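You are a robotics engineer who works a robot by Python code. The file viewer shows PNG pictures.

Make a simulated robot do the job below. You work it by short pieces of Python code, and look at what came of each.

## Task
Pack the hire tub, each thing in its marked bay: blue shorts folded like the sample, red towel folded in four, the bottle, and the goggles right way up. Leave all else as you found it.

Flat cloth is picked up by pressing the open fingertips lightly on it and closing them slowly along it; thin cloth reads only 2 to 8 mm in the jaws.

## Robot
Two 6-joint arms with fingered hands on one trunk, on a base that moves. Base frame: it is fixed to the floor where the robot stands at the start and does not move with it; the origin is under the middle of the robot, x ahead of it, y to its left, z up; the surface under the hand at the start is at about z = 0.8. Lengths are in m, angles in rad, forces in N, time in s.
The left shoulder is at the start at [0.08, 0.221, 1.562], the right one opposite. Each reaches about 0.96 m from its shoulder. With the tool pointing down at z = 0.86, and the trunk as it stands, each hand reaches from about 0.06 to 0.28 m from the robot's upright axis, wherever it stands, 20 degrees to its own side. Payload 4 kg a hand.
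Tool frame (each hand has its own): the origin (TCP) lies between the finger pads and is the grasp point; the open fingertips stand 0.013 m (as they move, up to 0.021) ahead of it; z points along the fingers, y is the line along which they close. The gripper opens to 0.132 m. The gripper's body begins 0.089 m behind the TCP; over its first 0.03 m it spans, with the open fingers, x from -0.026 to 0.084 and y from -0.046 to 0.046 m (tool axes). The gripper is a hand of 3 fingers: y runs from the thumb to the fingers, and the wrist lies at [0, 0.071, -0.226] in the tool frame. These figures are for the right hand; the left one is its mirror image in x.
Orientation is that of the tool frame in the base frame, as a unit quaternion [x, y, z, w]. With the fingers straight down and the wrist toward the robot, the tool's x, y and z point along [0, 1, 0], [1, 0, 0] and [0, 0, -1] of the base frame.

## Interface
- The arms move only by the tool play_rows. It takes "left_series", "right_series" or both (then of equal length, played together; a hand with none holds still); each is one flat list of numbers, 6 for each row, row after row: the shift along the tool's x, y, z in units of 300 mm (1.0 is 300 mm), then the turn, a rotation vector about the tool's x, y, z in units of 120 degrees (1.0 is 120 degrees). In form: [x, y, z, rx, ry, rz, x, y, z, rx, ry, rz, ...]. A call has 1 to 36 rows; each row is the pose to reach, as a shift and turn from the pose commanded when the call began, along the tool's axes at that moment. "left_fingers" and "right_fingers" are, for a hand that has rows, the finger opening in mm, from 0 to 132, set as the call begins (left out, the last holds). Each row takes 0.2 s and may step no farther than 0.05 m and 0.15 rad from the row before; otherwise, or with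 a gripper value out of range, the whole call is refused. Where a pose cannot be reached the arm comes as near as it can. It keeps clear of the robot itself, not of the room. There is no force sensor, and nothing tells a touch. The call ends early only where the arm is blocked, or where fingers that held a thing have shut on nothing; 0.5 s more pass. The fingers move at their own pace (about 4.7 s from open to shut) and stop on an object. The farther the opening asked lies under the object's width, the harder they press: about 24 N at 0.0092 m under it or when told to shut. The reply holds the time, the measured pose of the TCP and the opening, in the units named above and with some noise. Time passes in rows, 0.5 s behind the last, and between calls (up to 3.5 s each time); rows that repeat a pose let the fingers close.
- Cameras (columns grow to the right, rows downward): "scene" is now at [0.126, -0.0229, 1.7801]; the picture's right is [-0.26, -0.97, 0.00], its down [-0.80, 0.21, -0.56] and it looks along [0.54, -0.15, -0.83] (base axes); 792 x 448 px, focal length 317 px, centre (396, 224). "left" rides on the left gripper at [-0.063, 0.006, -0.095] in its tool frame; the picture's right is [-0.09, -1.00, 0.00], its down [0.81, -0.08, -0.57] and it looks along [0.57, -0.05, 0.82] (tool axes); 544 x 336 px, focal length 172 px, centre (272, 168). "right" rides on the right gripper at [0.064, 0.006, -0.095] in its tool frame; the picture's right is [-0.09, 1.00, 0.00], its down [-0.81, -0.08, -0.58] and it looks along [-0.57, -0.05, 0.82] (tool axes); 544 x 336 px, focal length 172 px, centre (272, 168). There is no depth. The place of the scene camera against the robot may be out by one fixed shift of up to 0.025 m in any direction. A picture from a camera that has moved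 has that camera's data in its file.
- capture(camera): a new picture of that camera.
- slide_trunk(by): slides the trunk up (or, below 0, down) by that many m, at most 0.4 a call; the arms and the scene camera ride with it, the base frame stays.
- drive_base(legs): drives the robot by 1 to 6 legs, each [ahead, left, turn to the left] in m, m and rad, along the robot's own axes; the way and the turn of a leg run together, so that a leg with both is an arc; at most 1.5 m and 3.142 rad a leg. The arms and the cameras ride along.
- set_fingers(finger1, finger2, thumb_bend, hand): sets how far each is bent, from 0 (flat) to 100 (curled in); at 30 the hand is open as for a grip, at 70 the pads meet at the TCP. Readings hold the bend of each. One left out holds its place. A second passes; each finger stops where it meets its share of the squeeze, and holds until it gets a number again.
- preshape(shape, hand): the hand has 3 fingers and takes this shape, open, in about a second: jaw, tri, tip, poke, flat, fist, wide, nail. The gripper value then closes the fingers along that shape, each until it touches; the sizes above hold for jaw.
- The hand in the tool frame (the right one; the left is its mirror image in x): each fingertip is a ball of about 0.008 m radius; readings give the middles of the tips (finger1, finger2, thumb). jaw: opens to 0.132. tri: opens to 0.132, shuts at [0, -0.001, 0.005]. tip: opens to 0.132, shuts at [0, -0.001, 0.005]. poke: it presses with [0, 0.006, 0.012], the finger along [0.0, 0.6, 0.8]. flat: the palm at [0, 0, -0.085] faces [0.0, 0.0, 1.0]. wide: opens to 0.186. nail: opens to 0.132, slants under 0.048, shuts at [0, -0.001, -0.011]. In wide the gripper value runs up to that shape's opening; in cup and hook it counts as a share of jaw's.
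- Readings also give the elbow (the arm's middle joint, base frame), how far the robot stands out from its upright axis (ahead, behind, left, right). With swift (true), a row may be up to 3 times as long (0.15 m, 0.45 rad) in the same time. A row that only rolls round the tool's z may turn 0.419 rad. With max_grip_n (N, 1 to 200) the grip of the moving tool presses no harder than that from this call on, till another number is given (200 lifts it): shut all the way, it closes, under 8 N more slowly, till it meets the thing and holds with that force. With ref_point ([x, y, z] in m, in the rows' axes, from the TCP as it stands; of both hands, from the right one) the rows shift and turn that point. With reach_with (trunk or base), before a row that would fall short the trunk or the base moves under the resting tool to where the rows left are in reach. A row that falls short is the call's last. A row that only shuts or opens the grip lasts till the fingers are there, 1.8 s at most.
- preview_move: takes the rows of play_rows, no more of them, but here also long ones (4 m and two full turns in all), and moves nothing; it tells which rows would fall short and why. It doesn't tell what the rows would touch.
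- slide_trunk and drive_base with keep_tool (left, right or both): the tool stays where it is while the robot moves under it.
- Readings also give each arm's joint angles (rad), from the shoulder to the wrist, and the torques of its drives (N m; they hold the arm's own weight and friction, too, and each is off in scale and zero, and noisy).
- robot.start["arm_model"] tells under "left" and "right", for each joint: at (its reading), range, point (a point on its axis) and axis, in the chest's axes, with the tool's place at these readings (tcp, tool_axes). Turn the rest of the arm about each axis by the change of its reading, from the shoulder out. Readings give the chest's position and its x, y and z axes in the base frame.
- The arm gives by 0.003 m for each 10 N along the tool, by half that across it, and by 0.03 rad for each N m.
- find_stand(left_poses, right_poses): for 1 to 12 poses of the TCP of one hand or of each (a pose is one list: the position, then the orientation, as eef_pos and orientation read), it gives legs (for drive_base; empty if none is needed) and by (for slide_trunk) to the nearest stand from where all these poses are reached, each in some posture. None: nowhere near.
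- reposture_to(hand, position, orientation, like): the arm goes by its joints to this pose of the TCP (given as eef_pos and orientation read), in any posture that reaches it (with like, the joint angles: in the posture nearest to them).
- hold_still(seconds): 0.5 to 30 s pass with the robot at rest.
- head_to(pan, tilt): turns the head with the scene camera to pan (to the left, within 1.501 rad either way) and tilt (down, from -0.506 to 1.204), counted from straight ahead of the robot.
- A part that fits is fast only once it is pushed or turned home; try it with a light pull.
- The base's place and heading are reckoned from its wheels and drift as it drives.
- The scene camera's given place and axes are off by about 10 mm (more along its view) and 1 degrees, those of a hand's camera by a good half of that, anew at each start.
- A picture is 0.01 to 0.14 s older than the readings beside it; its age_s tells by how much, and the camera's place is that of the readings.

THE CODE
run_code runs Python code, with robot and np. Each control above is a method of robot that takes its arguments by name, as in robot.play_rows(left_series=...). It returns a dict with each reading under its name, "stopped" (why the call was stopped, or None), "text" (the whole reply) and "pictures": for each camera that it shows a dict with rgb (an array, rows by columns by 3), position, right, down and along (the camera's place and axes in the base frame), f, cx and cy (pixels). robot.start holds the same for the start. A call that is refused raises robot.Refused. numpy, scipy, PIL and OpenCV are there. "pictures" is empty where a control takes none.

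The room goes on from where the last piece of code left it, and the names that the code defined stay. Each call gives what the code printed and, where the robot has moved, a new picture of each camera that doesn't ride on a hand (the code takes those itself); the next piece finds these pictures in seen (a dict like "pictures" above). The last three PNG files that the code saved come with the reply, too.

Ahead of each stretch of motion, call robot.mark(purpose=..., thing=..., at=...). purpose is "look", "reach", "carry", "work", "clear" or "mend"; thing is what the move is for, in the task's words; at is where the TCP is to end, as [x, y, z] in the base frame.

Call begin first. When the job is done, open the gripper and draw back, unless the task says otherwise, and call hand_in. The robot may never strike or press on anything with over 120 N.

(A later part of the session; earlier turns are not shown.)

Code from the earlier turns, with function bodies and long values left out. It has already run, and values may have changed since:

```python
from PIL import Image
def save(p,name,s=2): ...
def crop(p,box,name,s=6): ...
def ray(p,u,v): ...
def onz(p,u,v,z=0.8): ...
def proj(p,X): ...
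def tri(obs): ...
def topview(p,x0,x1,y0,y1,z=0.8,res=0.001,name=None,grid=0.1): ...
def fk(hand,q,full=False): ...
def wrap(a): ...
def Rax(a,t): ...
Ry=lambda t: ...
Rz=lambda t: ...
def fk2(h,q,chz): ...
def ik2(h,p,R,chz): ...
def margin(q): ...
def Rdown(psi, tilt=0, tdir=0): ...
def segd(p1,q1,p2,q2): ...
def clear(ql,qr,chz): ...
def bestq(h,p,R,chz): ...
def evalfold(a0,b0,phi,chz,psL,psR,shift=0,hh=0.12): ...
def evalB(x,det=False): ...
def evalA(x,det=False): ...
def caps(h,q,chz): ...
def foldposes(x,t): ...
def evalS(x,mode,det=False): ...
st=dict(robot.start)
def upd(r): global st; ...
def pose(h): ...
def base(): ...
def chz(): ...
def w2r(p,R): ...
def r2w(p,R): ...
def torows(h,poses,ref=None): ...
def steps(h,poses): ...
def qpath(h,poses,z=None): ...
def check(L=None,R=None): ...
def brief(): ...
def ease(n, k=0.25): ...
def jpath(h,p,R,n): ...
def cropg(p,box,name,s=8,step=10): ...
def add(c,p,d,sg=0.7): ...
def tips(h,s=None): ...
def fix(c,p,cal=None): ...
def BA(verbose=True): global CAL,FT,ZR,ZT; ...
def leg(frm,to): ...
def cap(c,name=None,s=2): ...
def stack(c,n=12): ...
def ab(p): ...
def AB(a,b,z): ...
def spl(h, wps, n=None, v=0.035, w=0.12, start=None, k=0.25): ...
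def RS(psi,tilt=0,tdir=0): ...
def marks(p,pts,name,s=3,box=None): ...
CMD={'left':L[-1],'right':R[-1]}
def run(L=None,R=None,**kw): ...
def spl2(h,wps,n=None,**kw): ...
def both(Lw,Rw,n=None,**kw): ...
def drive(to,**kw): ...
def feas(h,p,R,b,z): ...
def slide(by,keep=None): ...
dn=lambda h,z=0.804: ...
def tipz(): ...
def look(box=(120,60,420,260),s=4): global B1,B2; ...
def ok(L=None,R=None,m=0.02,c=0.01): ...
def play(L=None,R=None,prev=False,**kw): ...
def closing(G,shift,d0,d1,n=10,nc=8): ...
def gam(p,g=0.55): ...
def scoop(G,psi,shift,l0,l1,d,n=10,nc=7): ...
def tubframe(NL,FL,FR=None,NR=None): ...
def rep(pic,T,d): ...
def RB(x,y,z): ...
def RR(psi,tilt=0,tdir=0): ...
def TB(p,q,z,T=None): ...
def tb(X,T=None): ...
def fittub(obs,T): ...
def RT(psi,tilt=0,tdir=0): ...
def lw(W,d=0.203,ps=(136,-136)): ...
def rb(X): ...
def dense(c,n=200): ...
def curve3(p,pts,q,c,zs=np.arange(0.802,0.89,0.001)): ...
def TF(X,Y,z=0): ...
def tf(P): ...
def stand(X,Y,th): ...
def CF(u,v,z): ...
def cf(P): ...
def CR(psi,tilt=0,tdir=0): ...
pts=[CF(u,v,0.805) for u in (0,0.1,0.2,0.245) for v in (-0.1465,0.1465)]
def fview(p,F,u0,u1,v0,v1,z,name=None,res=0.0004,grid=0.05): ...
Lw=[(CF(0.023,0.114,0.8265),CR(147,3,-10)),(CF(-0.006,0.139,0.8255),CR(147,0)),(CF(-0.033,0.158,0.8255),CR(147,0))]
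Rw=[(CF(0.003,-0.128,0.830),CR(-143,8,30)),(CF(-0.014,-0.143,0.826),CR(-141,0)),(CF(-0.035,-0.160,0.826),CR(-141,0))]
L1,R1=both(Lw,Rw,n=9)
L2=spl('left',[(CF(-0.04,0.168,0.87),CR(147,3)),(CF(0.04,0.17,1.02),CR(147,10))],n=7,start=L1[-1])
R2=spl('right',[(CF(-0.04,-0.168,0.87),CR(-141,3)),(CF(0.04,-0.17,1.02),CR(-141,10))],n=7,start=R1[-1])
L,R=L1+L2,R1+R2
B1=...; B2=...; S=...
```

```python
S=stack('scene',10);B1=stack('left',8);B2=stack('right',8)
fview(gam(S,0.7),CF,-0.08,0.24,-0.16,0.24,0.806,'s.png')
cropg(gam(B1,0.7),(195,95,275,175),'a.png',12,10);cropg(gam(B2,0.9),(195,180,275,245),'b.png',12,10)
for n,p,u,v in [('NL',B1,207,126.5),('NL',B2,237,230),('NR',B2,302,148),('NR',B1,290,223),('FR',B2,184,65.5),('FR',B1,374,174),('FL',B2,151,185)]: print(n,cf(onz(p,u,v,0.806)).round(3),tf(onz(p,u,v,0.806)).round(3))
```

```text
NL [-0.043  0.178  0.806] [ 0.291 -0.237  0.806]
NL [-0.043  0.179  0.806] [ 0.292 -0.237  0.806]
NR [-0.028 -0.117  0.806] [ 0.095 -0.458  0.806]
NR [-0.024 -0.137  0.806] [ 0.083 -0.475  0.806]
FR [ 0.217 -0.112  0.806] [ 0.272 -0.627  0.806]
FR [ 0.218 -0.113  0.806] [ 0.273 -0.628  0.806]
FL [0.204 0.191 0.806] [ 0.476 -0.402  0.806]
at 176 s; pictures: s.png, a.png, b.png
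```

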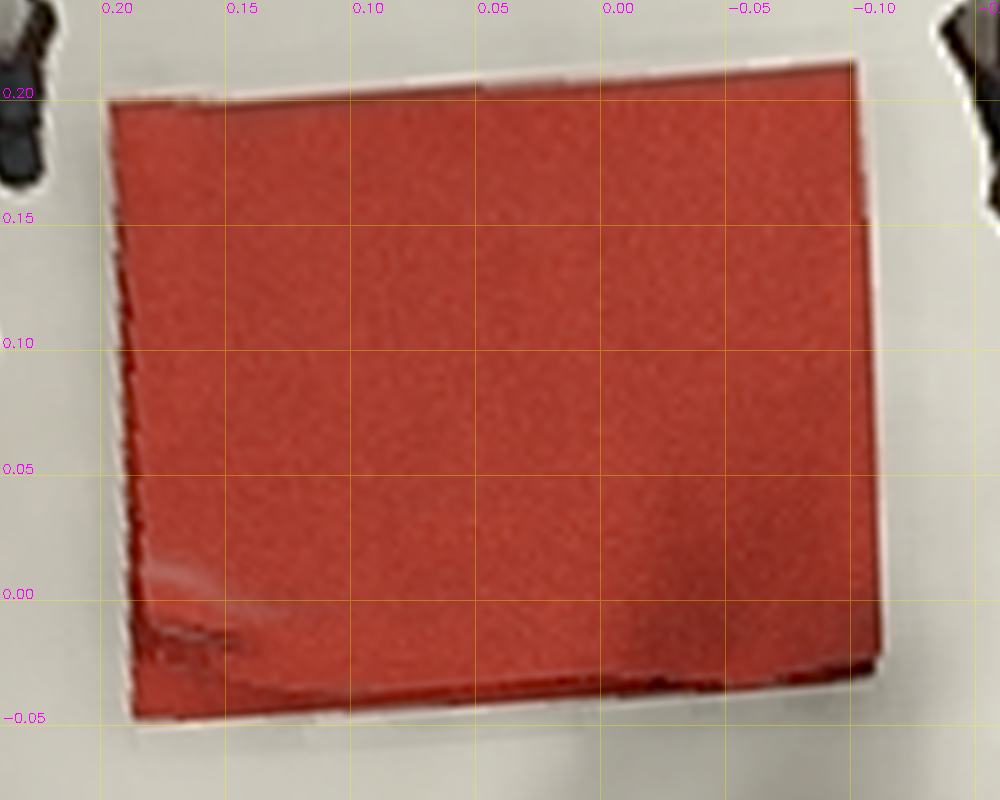

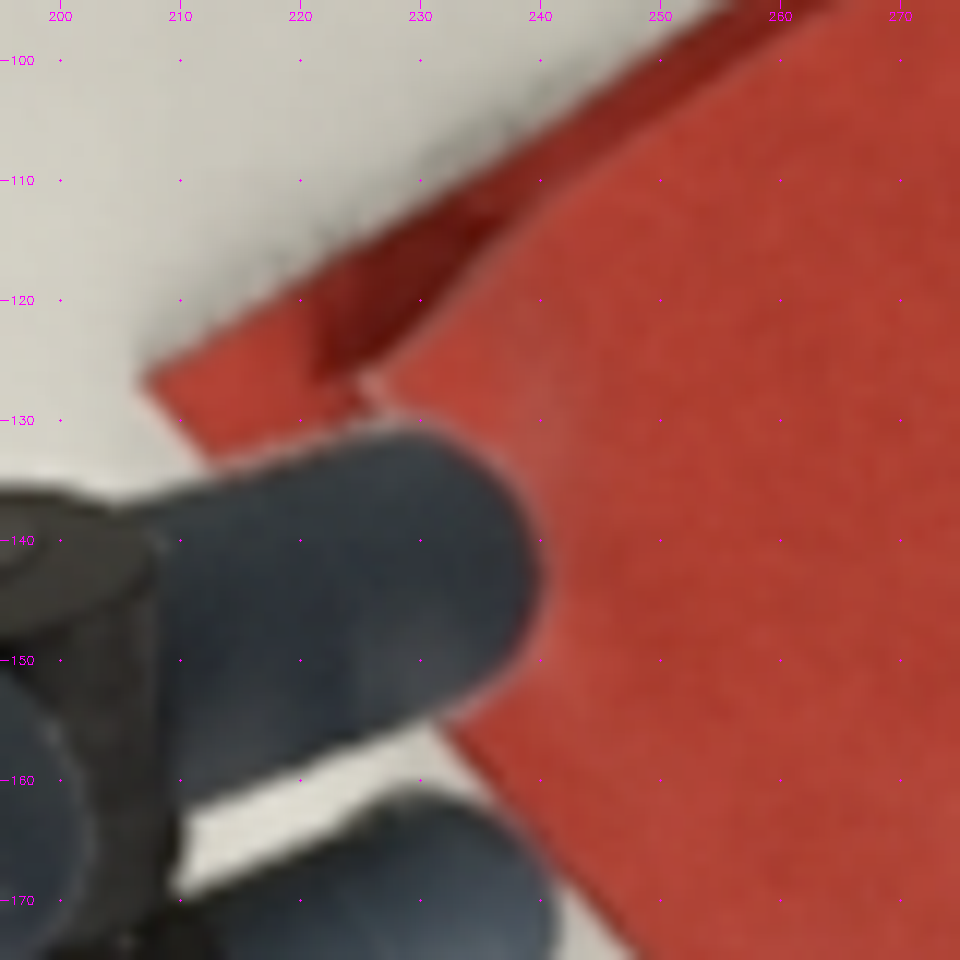

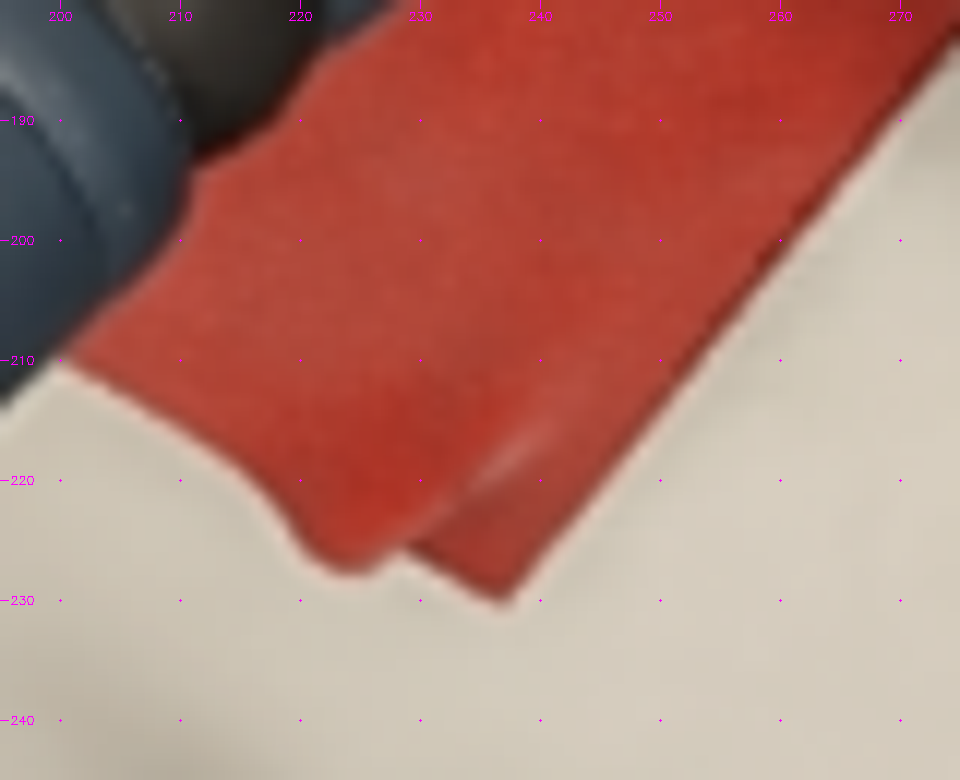

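```python
s2=stand(-0.156,-0.777,47.5);print(leg(st['robot x, y, heading'],s2))
o_=np.array([s2[0],s2[1],0])+Rz(s2[2])@rb(pose('left')[0])
robot.mark(purpose='reach',thing='red towel',at=(o_-[0,0,0.13]).round(3).tolist())
drive(s2)
B1=stack('left',3);B2=stack('right',3)
slide(-0.13)
S=stack('scene',8)
RBf=lambda x,y,z:RB(x,y,z)
fview(gam(S,0.7),RB,0.36,0.76,-0.3,0.1,0.806,'s.png');fview(gam(B1,0.7),RB,0.36,0.76,-0.3,0.1,0.806,'a.png');fview(gam(B2,0.7),RB,0.36,0.76,-0.3,0.1,0.806,'b.png')
```

```text
[-0.049761458701832295, -0.7050984755426768, 1.5310313946973064]
left [0.4424 1.1686 1.0187] psi -175.4 z [ 0.136  0.11  -0.985] w 0.037 q [0.058, -0.138, 0.0, 2.157, 0.463, -1.297, 2.443] tq [0.76, 7.37, -0.83, 5.34, 0.42, 0.49, 0.02]
right [0.6509 0.8993 1.019 ] psi -102.5 z [ 0.13   0.102 -0.986] w 0.0371 q [-0.131, -0.199, 0.0, 2.217, 0.293, -1.234, 2.641] tq [-1.34, 4.6, -0.41, 9.3, -0.24, 0.92, -0.09]
t 179.9 base [0.2119, 0.6954, 0.731] chz 1.4942 stopped None
[array([-0.6,  4.5, -1.3]), array([ 1.1,  5.1, -1. ])]
left [0.4432 1.1674 0.8901] psi -175.4 z [ 0.137  0.112 -0.984] w 0.037 q [0.058, -0.138, 0.0, 2.159, 0.463, -1.297, 2.443] tq [0.84, 6.63, -0.8, 5.44, 0.38, 0.63, -0.02]
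right [0.6516 0.8981 0.8893] psi -102.6 z [ 0.13   0.102 -0.986] w 0.0371 q [-0.131, -0.201, 0.0, 2.218, 0.293, -1.232, 2.641] tq [-1.91, 4.64, -0.07, 8.73, -0.11, 0.92, -0.11]
t 182.1 base [0.2121, 0.6952, 0.731] chz 1.3645 stopped None
at 182 s; pictures: scene, s.png, a.png, b.png
```

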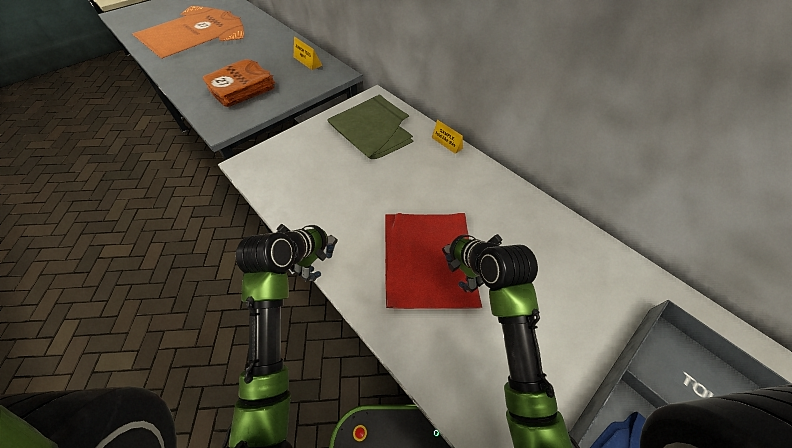

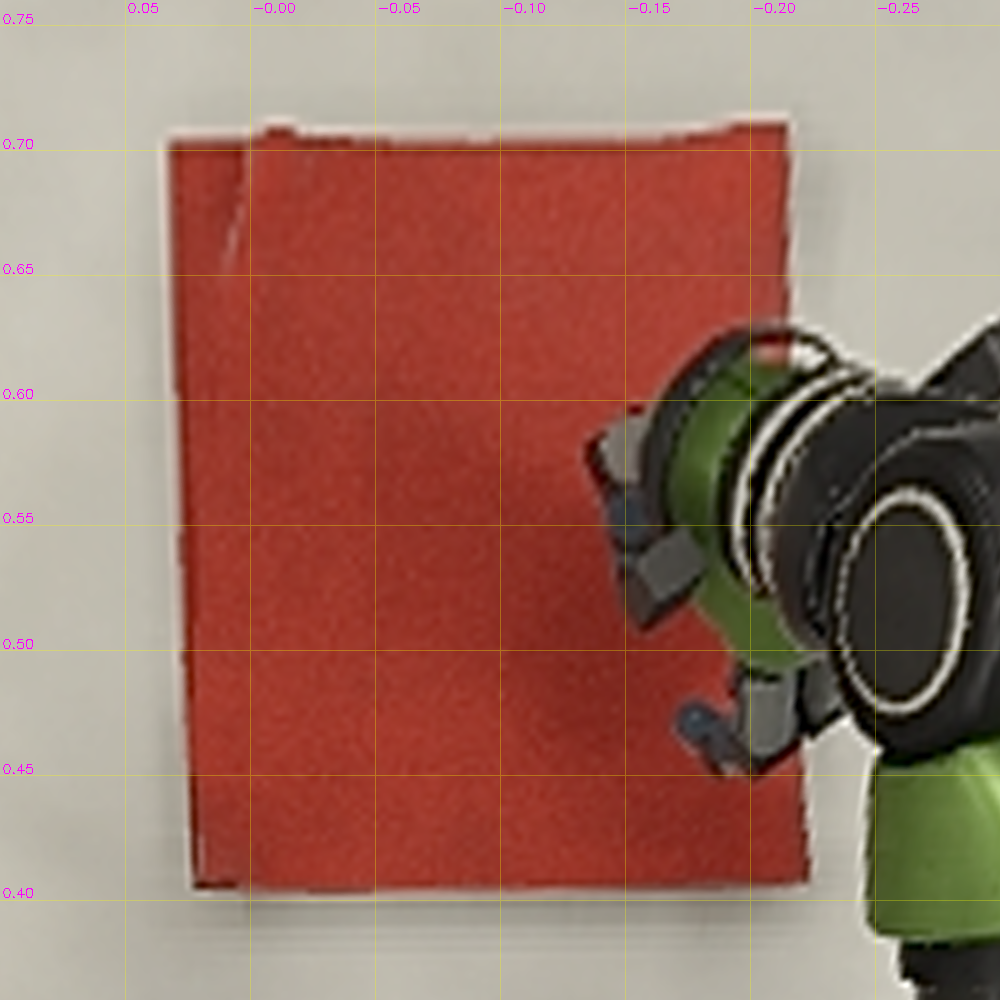

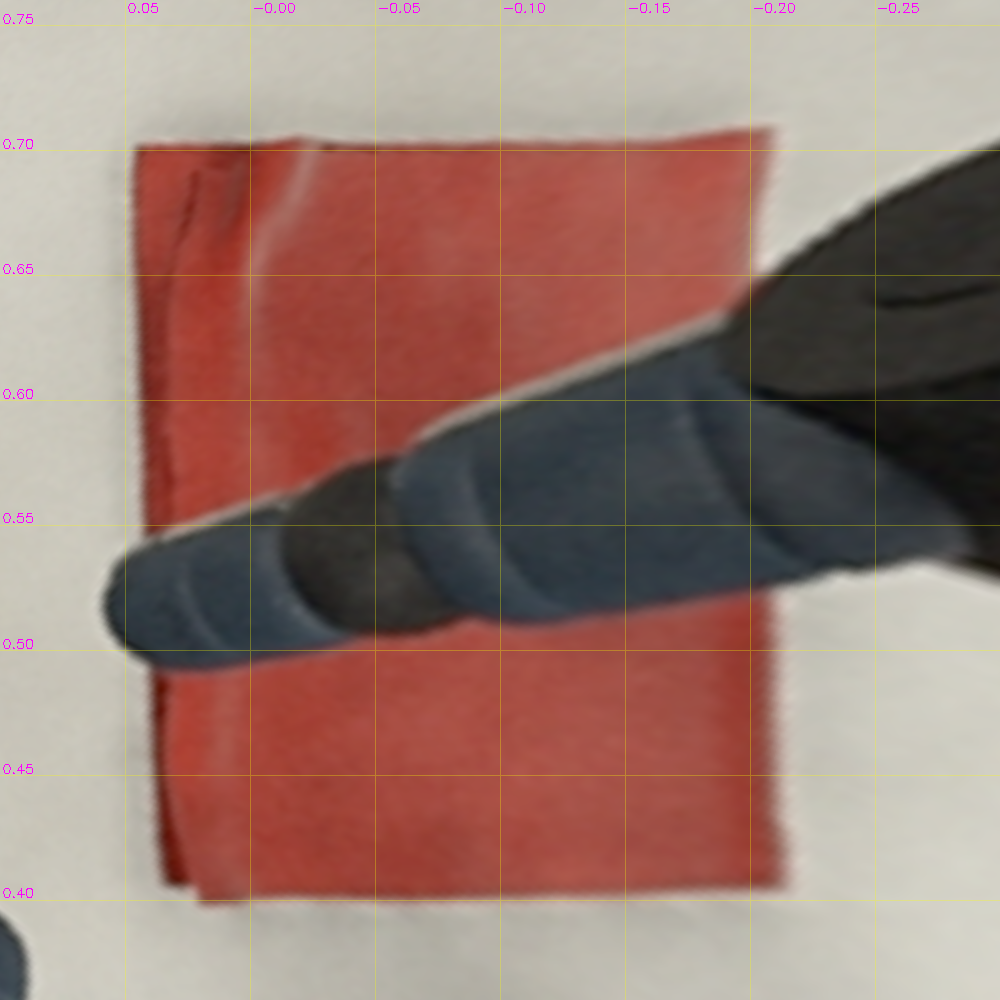

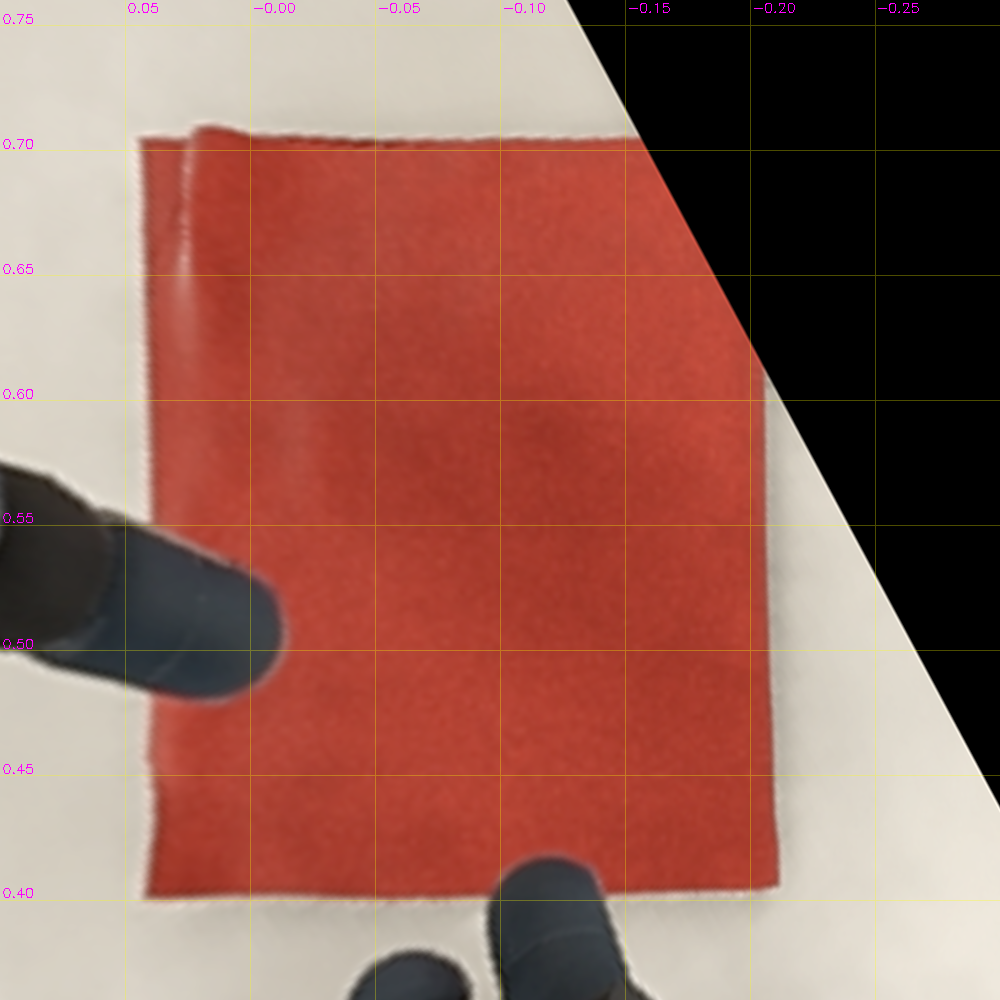

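```python
for h,y,ps in (('left',-0.002,(135,140,145,150,155)),('right',-0.158,(-145,-150,-155,-160,-165))):
    for x,z,t in [(0.68,0.817,-8),(0.68,0.817,-16),(0.55,0.94,0),(0.55,0.94,15),(0.43,0.84,5),(0.43,0.84,20),(0.38,0.83,0)]:
        print(h,x,z,t,[round(bestq(h,np.array([x,y,z]),Rdown(p,t,p+180),chz())[1],2) for p in ps])
```

```text
left 0.68 0.817 -8 [np.float64(0.39), np.float64(0.29), np.float64(0.18), np.float64(0.07), np.float64(-0.04)]
left 0.68 0.817 -16 [np.float64(0.27), np.float64(0.26), np.float64(0.16), np.float64(0.06), np.float64(-0.04)]
left 0.55 0.94 0 [np.float64(0.19), np.float64(0.11), np.float64(0.03), np.float64(-0.06), np.float64(-0.13)]
left 0.55 0.94 15 [np.float64(0.27), np.float64(0.17), np.float64(0.07), np.float64(-0.04), np.float64(-0.13)]
left 0.43 0.84 5 [np.float64(0.15), np.float64(0.04), np.float64(-0.08), np.float64(-0.08), np.float64(0.04)]
left 0.43 0.84 20 [np.float64(0.32), np.float64(0.15), np.float64(-0.04), np.float64(-0.04), np.float64(0.15)]
left 0.38 0.83 0 [np.float64(0.05), np.float64(-0.06), np.float64(-0.1), np.float64(0.01), np.float64(0.12)]
right 0.68 0.817 -8 [np.float64(0.45), np.float64(0.35), np.float64(0.25), np.float64(0.15), np.float64(0.05)]
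right 0.68 0.817 -16 [np.float64(0.41), np.float64(0.32), np.float64(0.22), np.float64(0.13), np.float64(0.03)]
right 0.55 0.94 0 [np.float64(0.31), np.float64(0.23), np.float64(0.15), np.float64(0.07), np.float64(-0.01)]
right 0.55 0.94 15 [np.float64(0.41), np.float64(0.32), np.float64(0.23), np.float64(0.13), np.float64(0.02)]
right 0.43 0.84 5 [np.float64(0.43), np.float64(0.34), np.float64(0.23), np.float64(0.11), np.float64(-0.02)]
right 0.43 0.84 20 [np.float64(0.42), np.float64(0.4), np.float64(0.39), np.float64(0.29), np.float64(0.08)]
right 0.38 0.83 0 [np.float64(0.36), np.float64(0.29), np.float64(0.17), np.float64(0.06), np.float64(-0.06)]
at 182 s; pictures: none, as the robot has not moved
```

```python
pl,pr=147,-153
L,R=both([(RB(0.62,0.05,0.90),RR(pl,3,0)),(RB(0.685,-0.001,0.848),RR(pl,6,pl))],[(RB(0.62,-0.156,0.90),RR(-150,3,0)),(RB(0.6835,-0.1595,0.848),RR(pr,6,pr))])
if ok(L,R,m=0.04):
    robot.mark(purpose='reach',thing='red towel',at=L[-1][0].round(3).tolist())
    run(L,R,lf=46,rf=46)
    B1=stack('left',4);B2=stack('right',4);S=stack('scene',3)
    marks(gam(B1,0.7),dn('left'),'a.png',4,(130,50,430,260));marks(gam(B2,0.8),dn('right'),'b.png',4,(115,50,415,260))
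    Image.fromarray(np.hstack([fview(gam(B1,0.7),RB,0.6,0.76,-0.12,0.08,0.806,res=0.00025,grid=0.02),fview(gam(B2,0.8),RB,0.6,0.76,-0.25,-0.05,0.806,res=0.00025,grid=0.02)])).save('s.png')
    print([rb(t).round(4) for t in tips('left')],[rb(t).round(4) for t in tips('right')])
```

```text
left n 11 step [0.033 0.049] min margin 0.13 at 9 max dq 0.19 end q [-0.33  0.64  0.    1.02  0.15 -1.09  2.87]
right n 11 step [0.027 0.05 ] min margin 0.28 at 10 max dq 0.15 end q [-0.07  0.52  0.    1.23  0.24 -1.2   2.72]
clearance 0.044 at 10
every row is in reach
left [0.723  1.1549 0.847 ] psi -170.6 z [-0.103 -0.007 -0.995] w 0.0452 q [-0.34, 0.632, 0.0, 1.04, 0.136, -1.089, 2.88] tq [0.76, 19.27, -0.95, 6.27, 0.19, 0.5, -0.03]
right [0.8259 1.0344 0.8458] psi -110.6 z [-0.043 -0.104 -0.994] w 0.0463 q [-0.07, 0.51, 0.0, 1.241, 0.239, -1.21, 2.714] tq [-1.28, 18.01, -0.16, 9.36, -0.09, 0.74, -0.11]
t 184.9 base [0.2121, 0.6952, 0.731] chz 1.3645 stopped None
left meas-cmd mm [ 0.2  3.1 -1. ] rot [ 0.01  -0.     0.009]
right meas-cmd mm [-1.6  1.6 -2.2] rot [-0.006  0.006  0.008]
[array([0.666 , 0.0286, 0.8459]), array([0.6537, 0.0075, 0.8441]), array([ 0.7138, -0.0153,  0.84  ])] [array([ 0.6606, -0.1822,  0.8436]), array([ 0.6498, -0.1607,  0.8441]), array([ 0.7112, -0.1431,  0.8385])]
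at 185 s; pictures: scene, a.png, b.png, s.png
```

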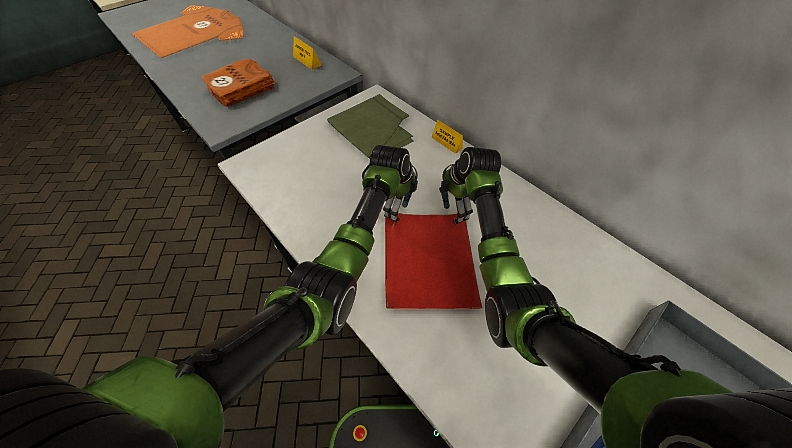

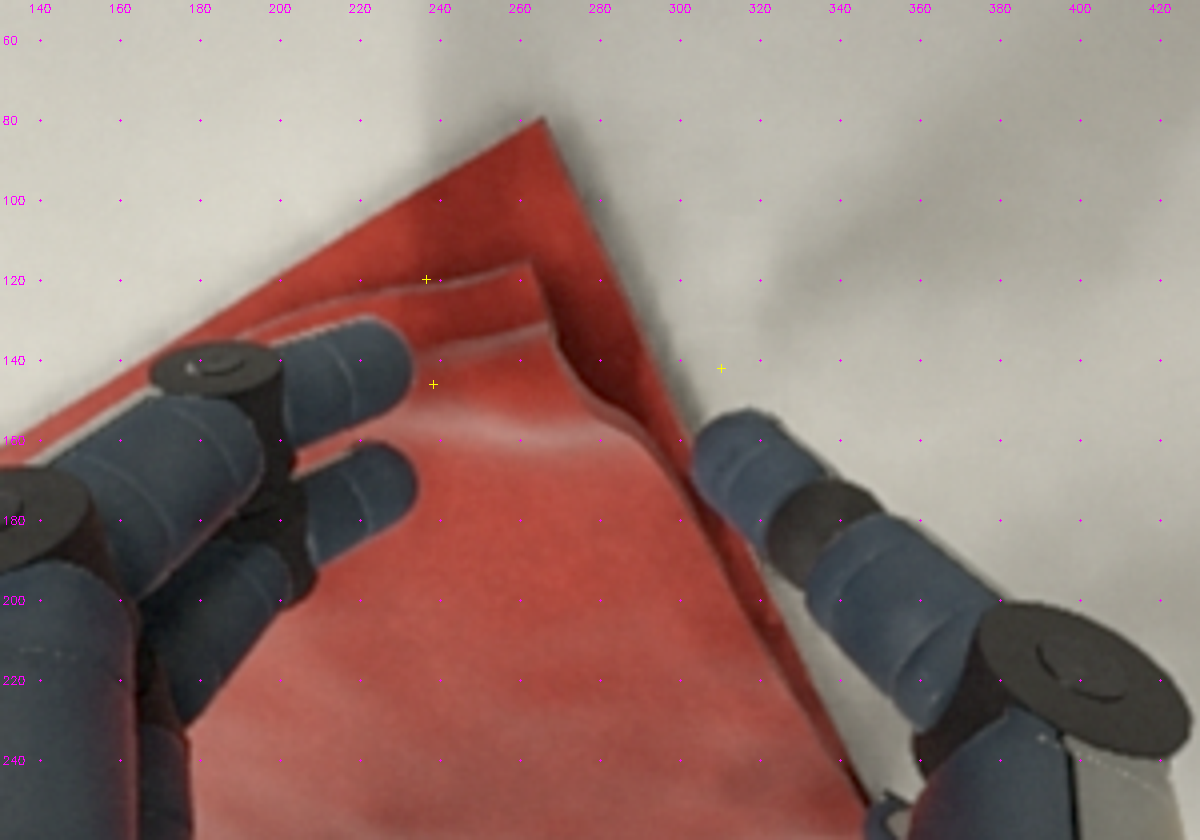

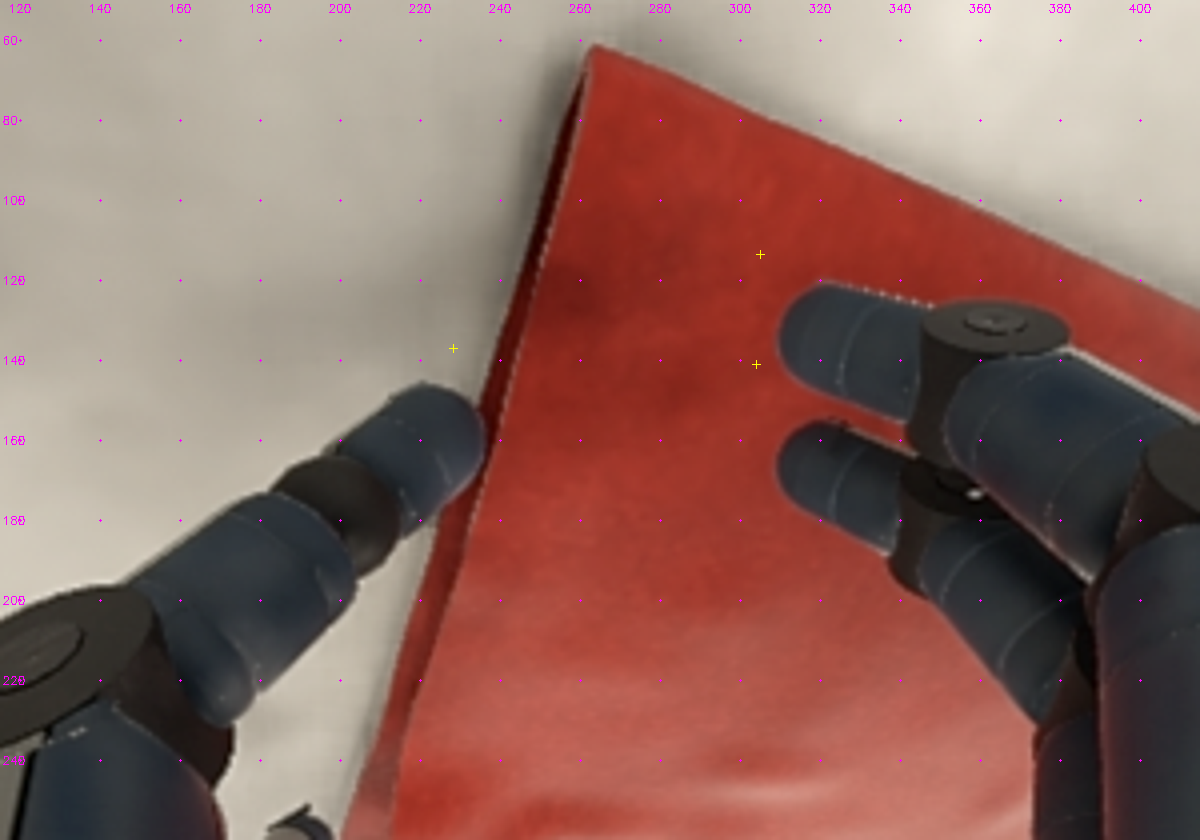

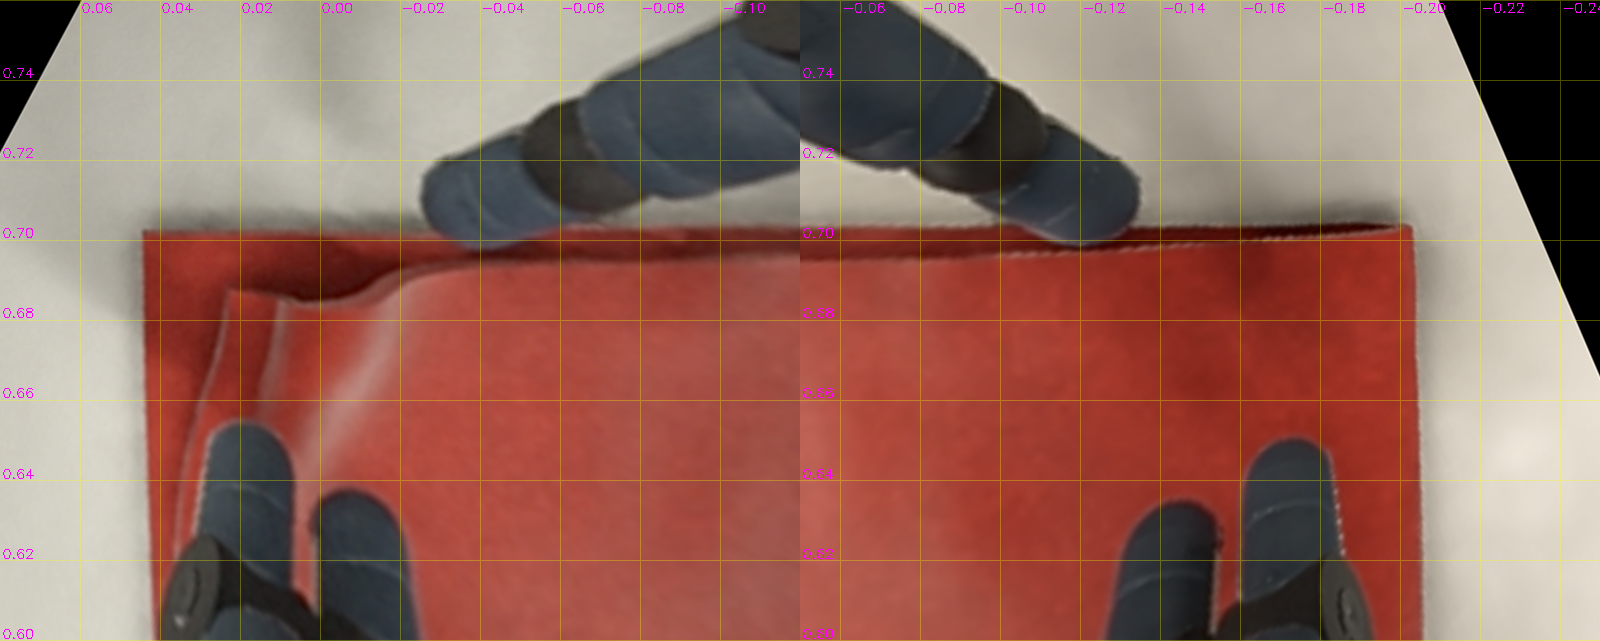

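```python
GL=(RB(0.6825,-0.019,0.8160),RR(pl,4.5,pl));GR=(RB(0.6835,-0.161,0.8170),RR(pr,4.5,pr))
L,R=both([(RB(0.6825,-0.017,0.828),GL[1]),GL],[(RB(0.6835,-0.161,0.828),GR[1]),GR],n=5)
if ok(L,R,m=0.04):
    robot.mark(purpose='reach',thing='red towel',at=L[-1][0].round(3).tolist())
    run(L,R);tipz()
    B1=stack('left',4);B2=stack('right',4)
    marks(gam(B1,0.7),dn('left'),'a.png',5,(170,70,400,230));marks(gam(B2,0.8),dn('right'),'b.png',5,(145,70,375,230))
    print([rb(t).round(4) for t in tips('left')],[rb(t).round(4) for t in tips('right')])
```

```text
left n 5 step [0.009 0.014] min margin 0.12 at 2 max dq 0.03 end q [-0.36  0.64  0.    0.93  0.15 -0.96  2.88]
right n 5 step [0.007 0.016] min margin 0.29 at 0 max dq 0.03 end q [-0.06  0.5   0.    1.17  0.26 -1.1   2.68]
clearance 0.031 at 4
every row is in reach
left [0.734  1.1404 0.8169] psi -170.6 z [-0.08  -0.008 -0.997] w 0.0458 q [-0.367, 0.644, 0.0, 0.925, 0.14, -0.962, 2.89] tq [-0.09, 17.16, -0.84, 3.79, 0.46, 0.37, 0.14]
right [0.827  1.0332 0.8171] psi -110.6 z [-0.033 -0.079 -0.996] w 0.0468 q [-0.061, 0.496, 0.0, 1.176, 0.264, -1.114, 2.679] tq [-1.53, 15.27, -0.38, 6.69, -0.18, 0.59, -0.15]
t 186.4 base [0.2121, 0.6952, 0.731] chz 1.3648 stopped None
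left meas-cmd mm [1.1 3.7 0.9] rot [0.005 0.003 0.009]
right meas-cmd mm [-1.5  1.6  0.1] rot [-0.006  0.005  0.008]
[[-0.0117, 0.0324, 0.0046], [0.0127, 0.0313, 0.006], [-0.0003, -0.0318, 0.0038]] [[0.0116, 0.0313, 0.0057], [-0.0119, 0.0323, 0.0054], [0.0003, -0.0318, 0.0037]]
[0.807  0.8054 0.8026] [0.8061 0.8065 0.8027]
[array([0.6645, 0.0104, 0.815 ]), array([ 0.6522, -0.0107,  0.8134]), array([ 0.7124, -0.0335,  0.8106])] [array([ 0.6607, -0.1838,  0.8141]), array([ 0.649 , -0.1634,  0.8145]), array([ 0.7114, -0.1447,  0.8107])]
at 186 s; pictures: scene, a.png, b.png
```

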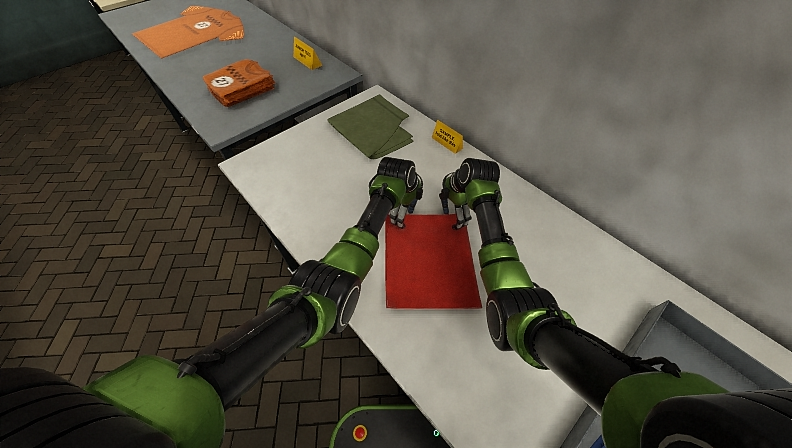

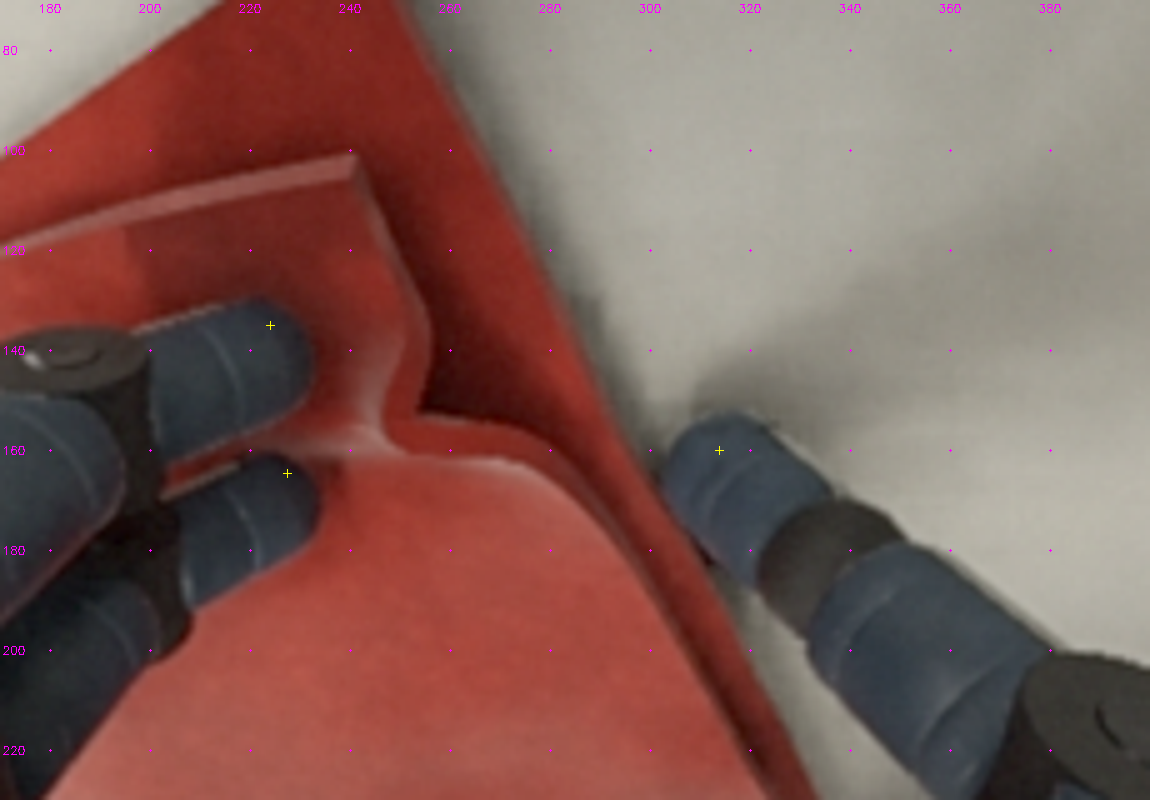

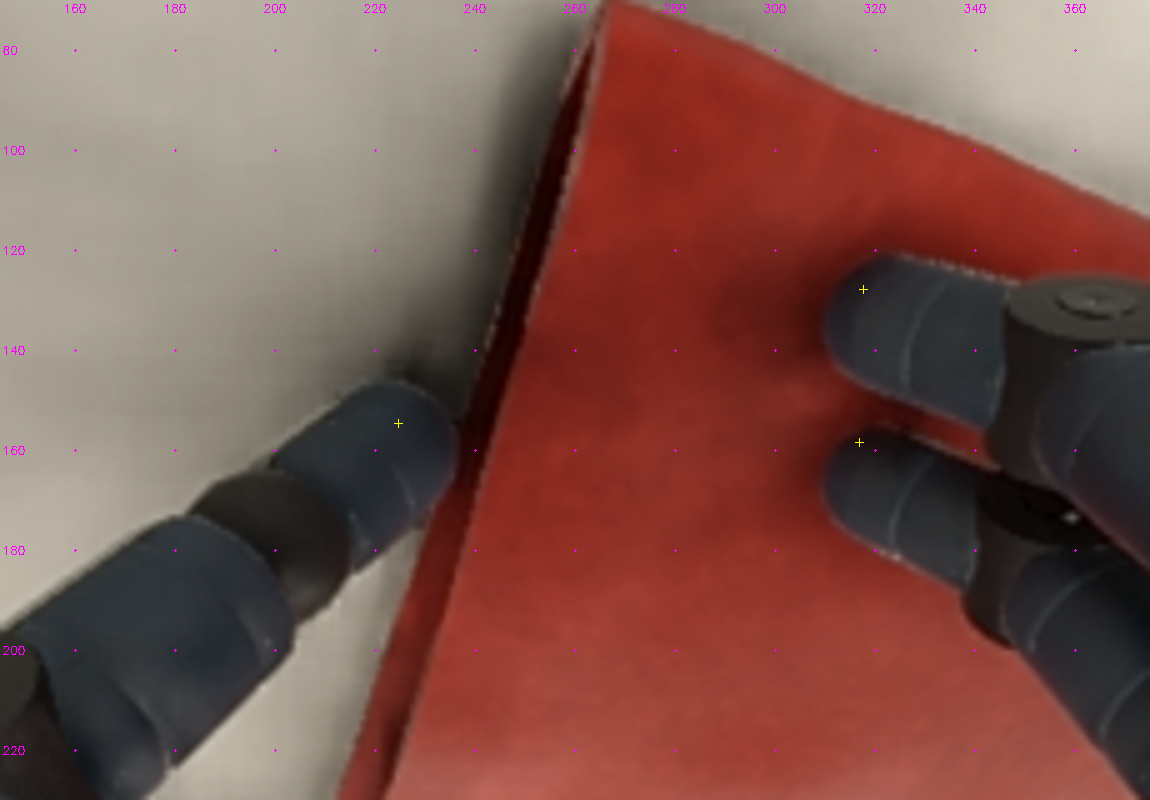

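```python
GL=(RB(0.6825,0.0,0.8164),RR(pl,4.5,pl))
L=spl2('left',[GL],5)
if ok(L,None,m=0.04):
    robot.mark(purpose='work',thing='red towel',at=L[-1][0].round(3).tolist())
    run(L,None);tipz()
    B1=stack('left',4);B2=stack('right',4)
    marks(gam(B1,0.7),dn('left'),'a.png',5,(170,50,400,230));marks(gam(B2,0.8),dn('right'),'b.png',5,(145,70,375,230))
    print([rb(t).round(4) for t in tips('left')],[rb(t).round(4) for t in tips('right')])
    Image.fromarray(np.hstack([fview(gam(B1,0.7),RB,0.6,0.76,-0.12,0.08,0.806,res=0.00025,grid=0.02),fview(gam(B2,0.8),RB,0.6,0.76,-0.25,-0.05,0.806,res=0.00025,grid=0.02)])).save('s.png')
```

```text
left n 5 step [0.004 0.011] min margin 0.13 at 0 max dq 0.02 end q [-0.33  0.61  0.    0.97  0.17 -0.99  2.85]
clearance 0.035 at 0
every row is in reach
left [0.7228 1.152  0.8171] psi -170.4 z [-0.077 -0.011 -0.997] w 0.0448 q [-0.339, 0.616, 0.0, 0.972, 0.157, -0.984, 2.866] tq [3.56, 16.82, -0.89, 3.91, -1.01, -0.05, -0.4]
right [0.827  1.0338 0.8171] psi -110.7 z [-0.036 -0.077 -0.996] w 0.0444 q [-0.063, 0.496, 0.0, 1.175, 0.264, -1.112, 2.684] tq [-0.19, 14.66, 0.27, 6.9, -0.79, 0.67, -0.35]
t 188.0 base [0.2121, 0.6952, 0.731] chz 1.3646 stopped None
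left meas-cmd mm [2.6 1.2 0.7] rot [ 0.002 -0.     0.012]
[[-0.0129, 0.03, 0.0049], [0.0115, 0.0279, 0.0051], [-0.0003, -0.0318, 0.0038]] [[0.0116, 0.0294, 0.0041], [-0.0127, 0.0301, 0.0053], [0.0003, -0.0318, 0.0037]]
[0.8066 0.8062 0.8028] [0.8074 0.8065 0.8027]
[array([0.6665, 0.0262, 0.8146]), array([0.6552, 0.0045, 0.8142]), array([ 0.7119, -0.0174,  0.8108])] [array([ 0.6628, -0.1823,  0.8154]), array([ 0.651 , -0.1611,  0.8145]), array([ 0.7118, -0.1442,  0.8107])]
at 188 s; pictures: scene, a.png, b.png, s.png
```

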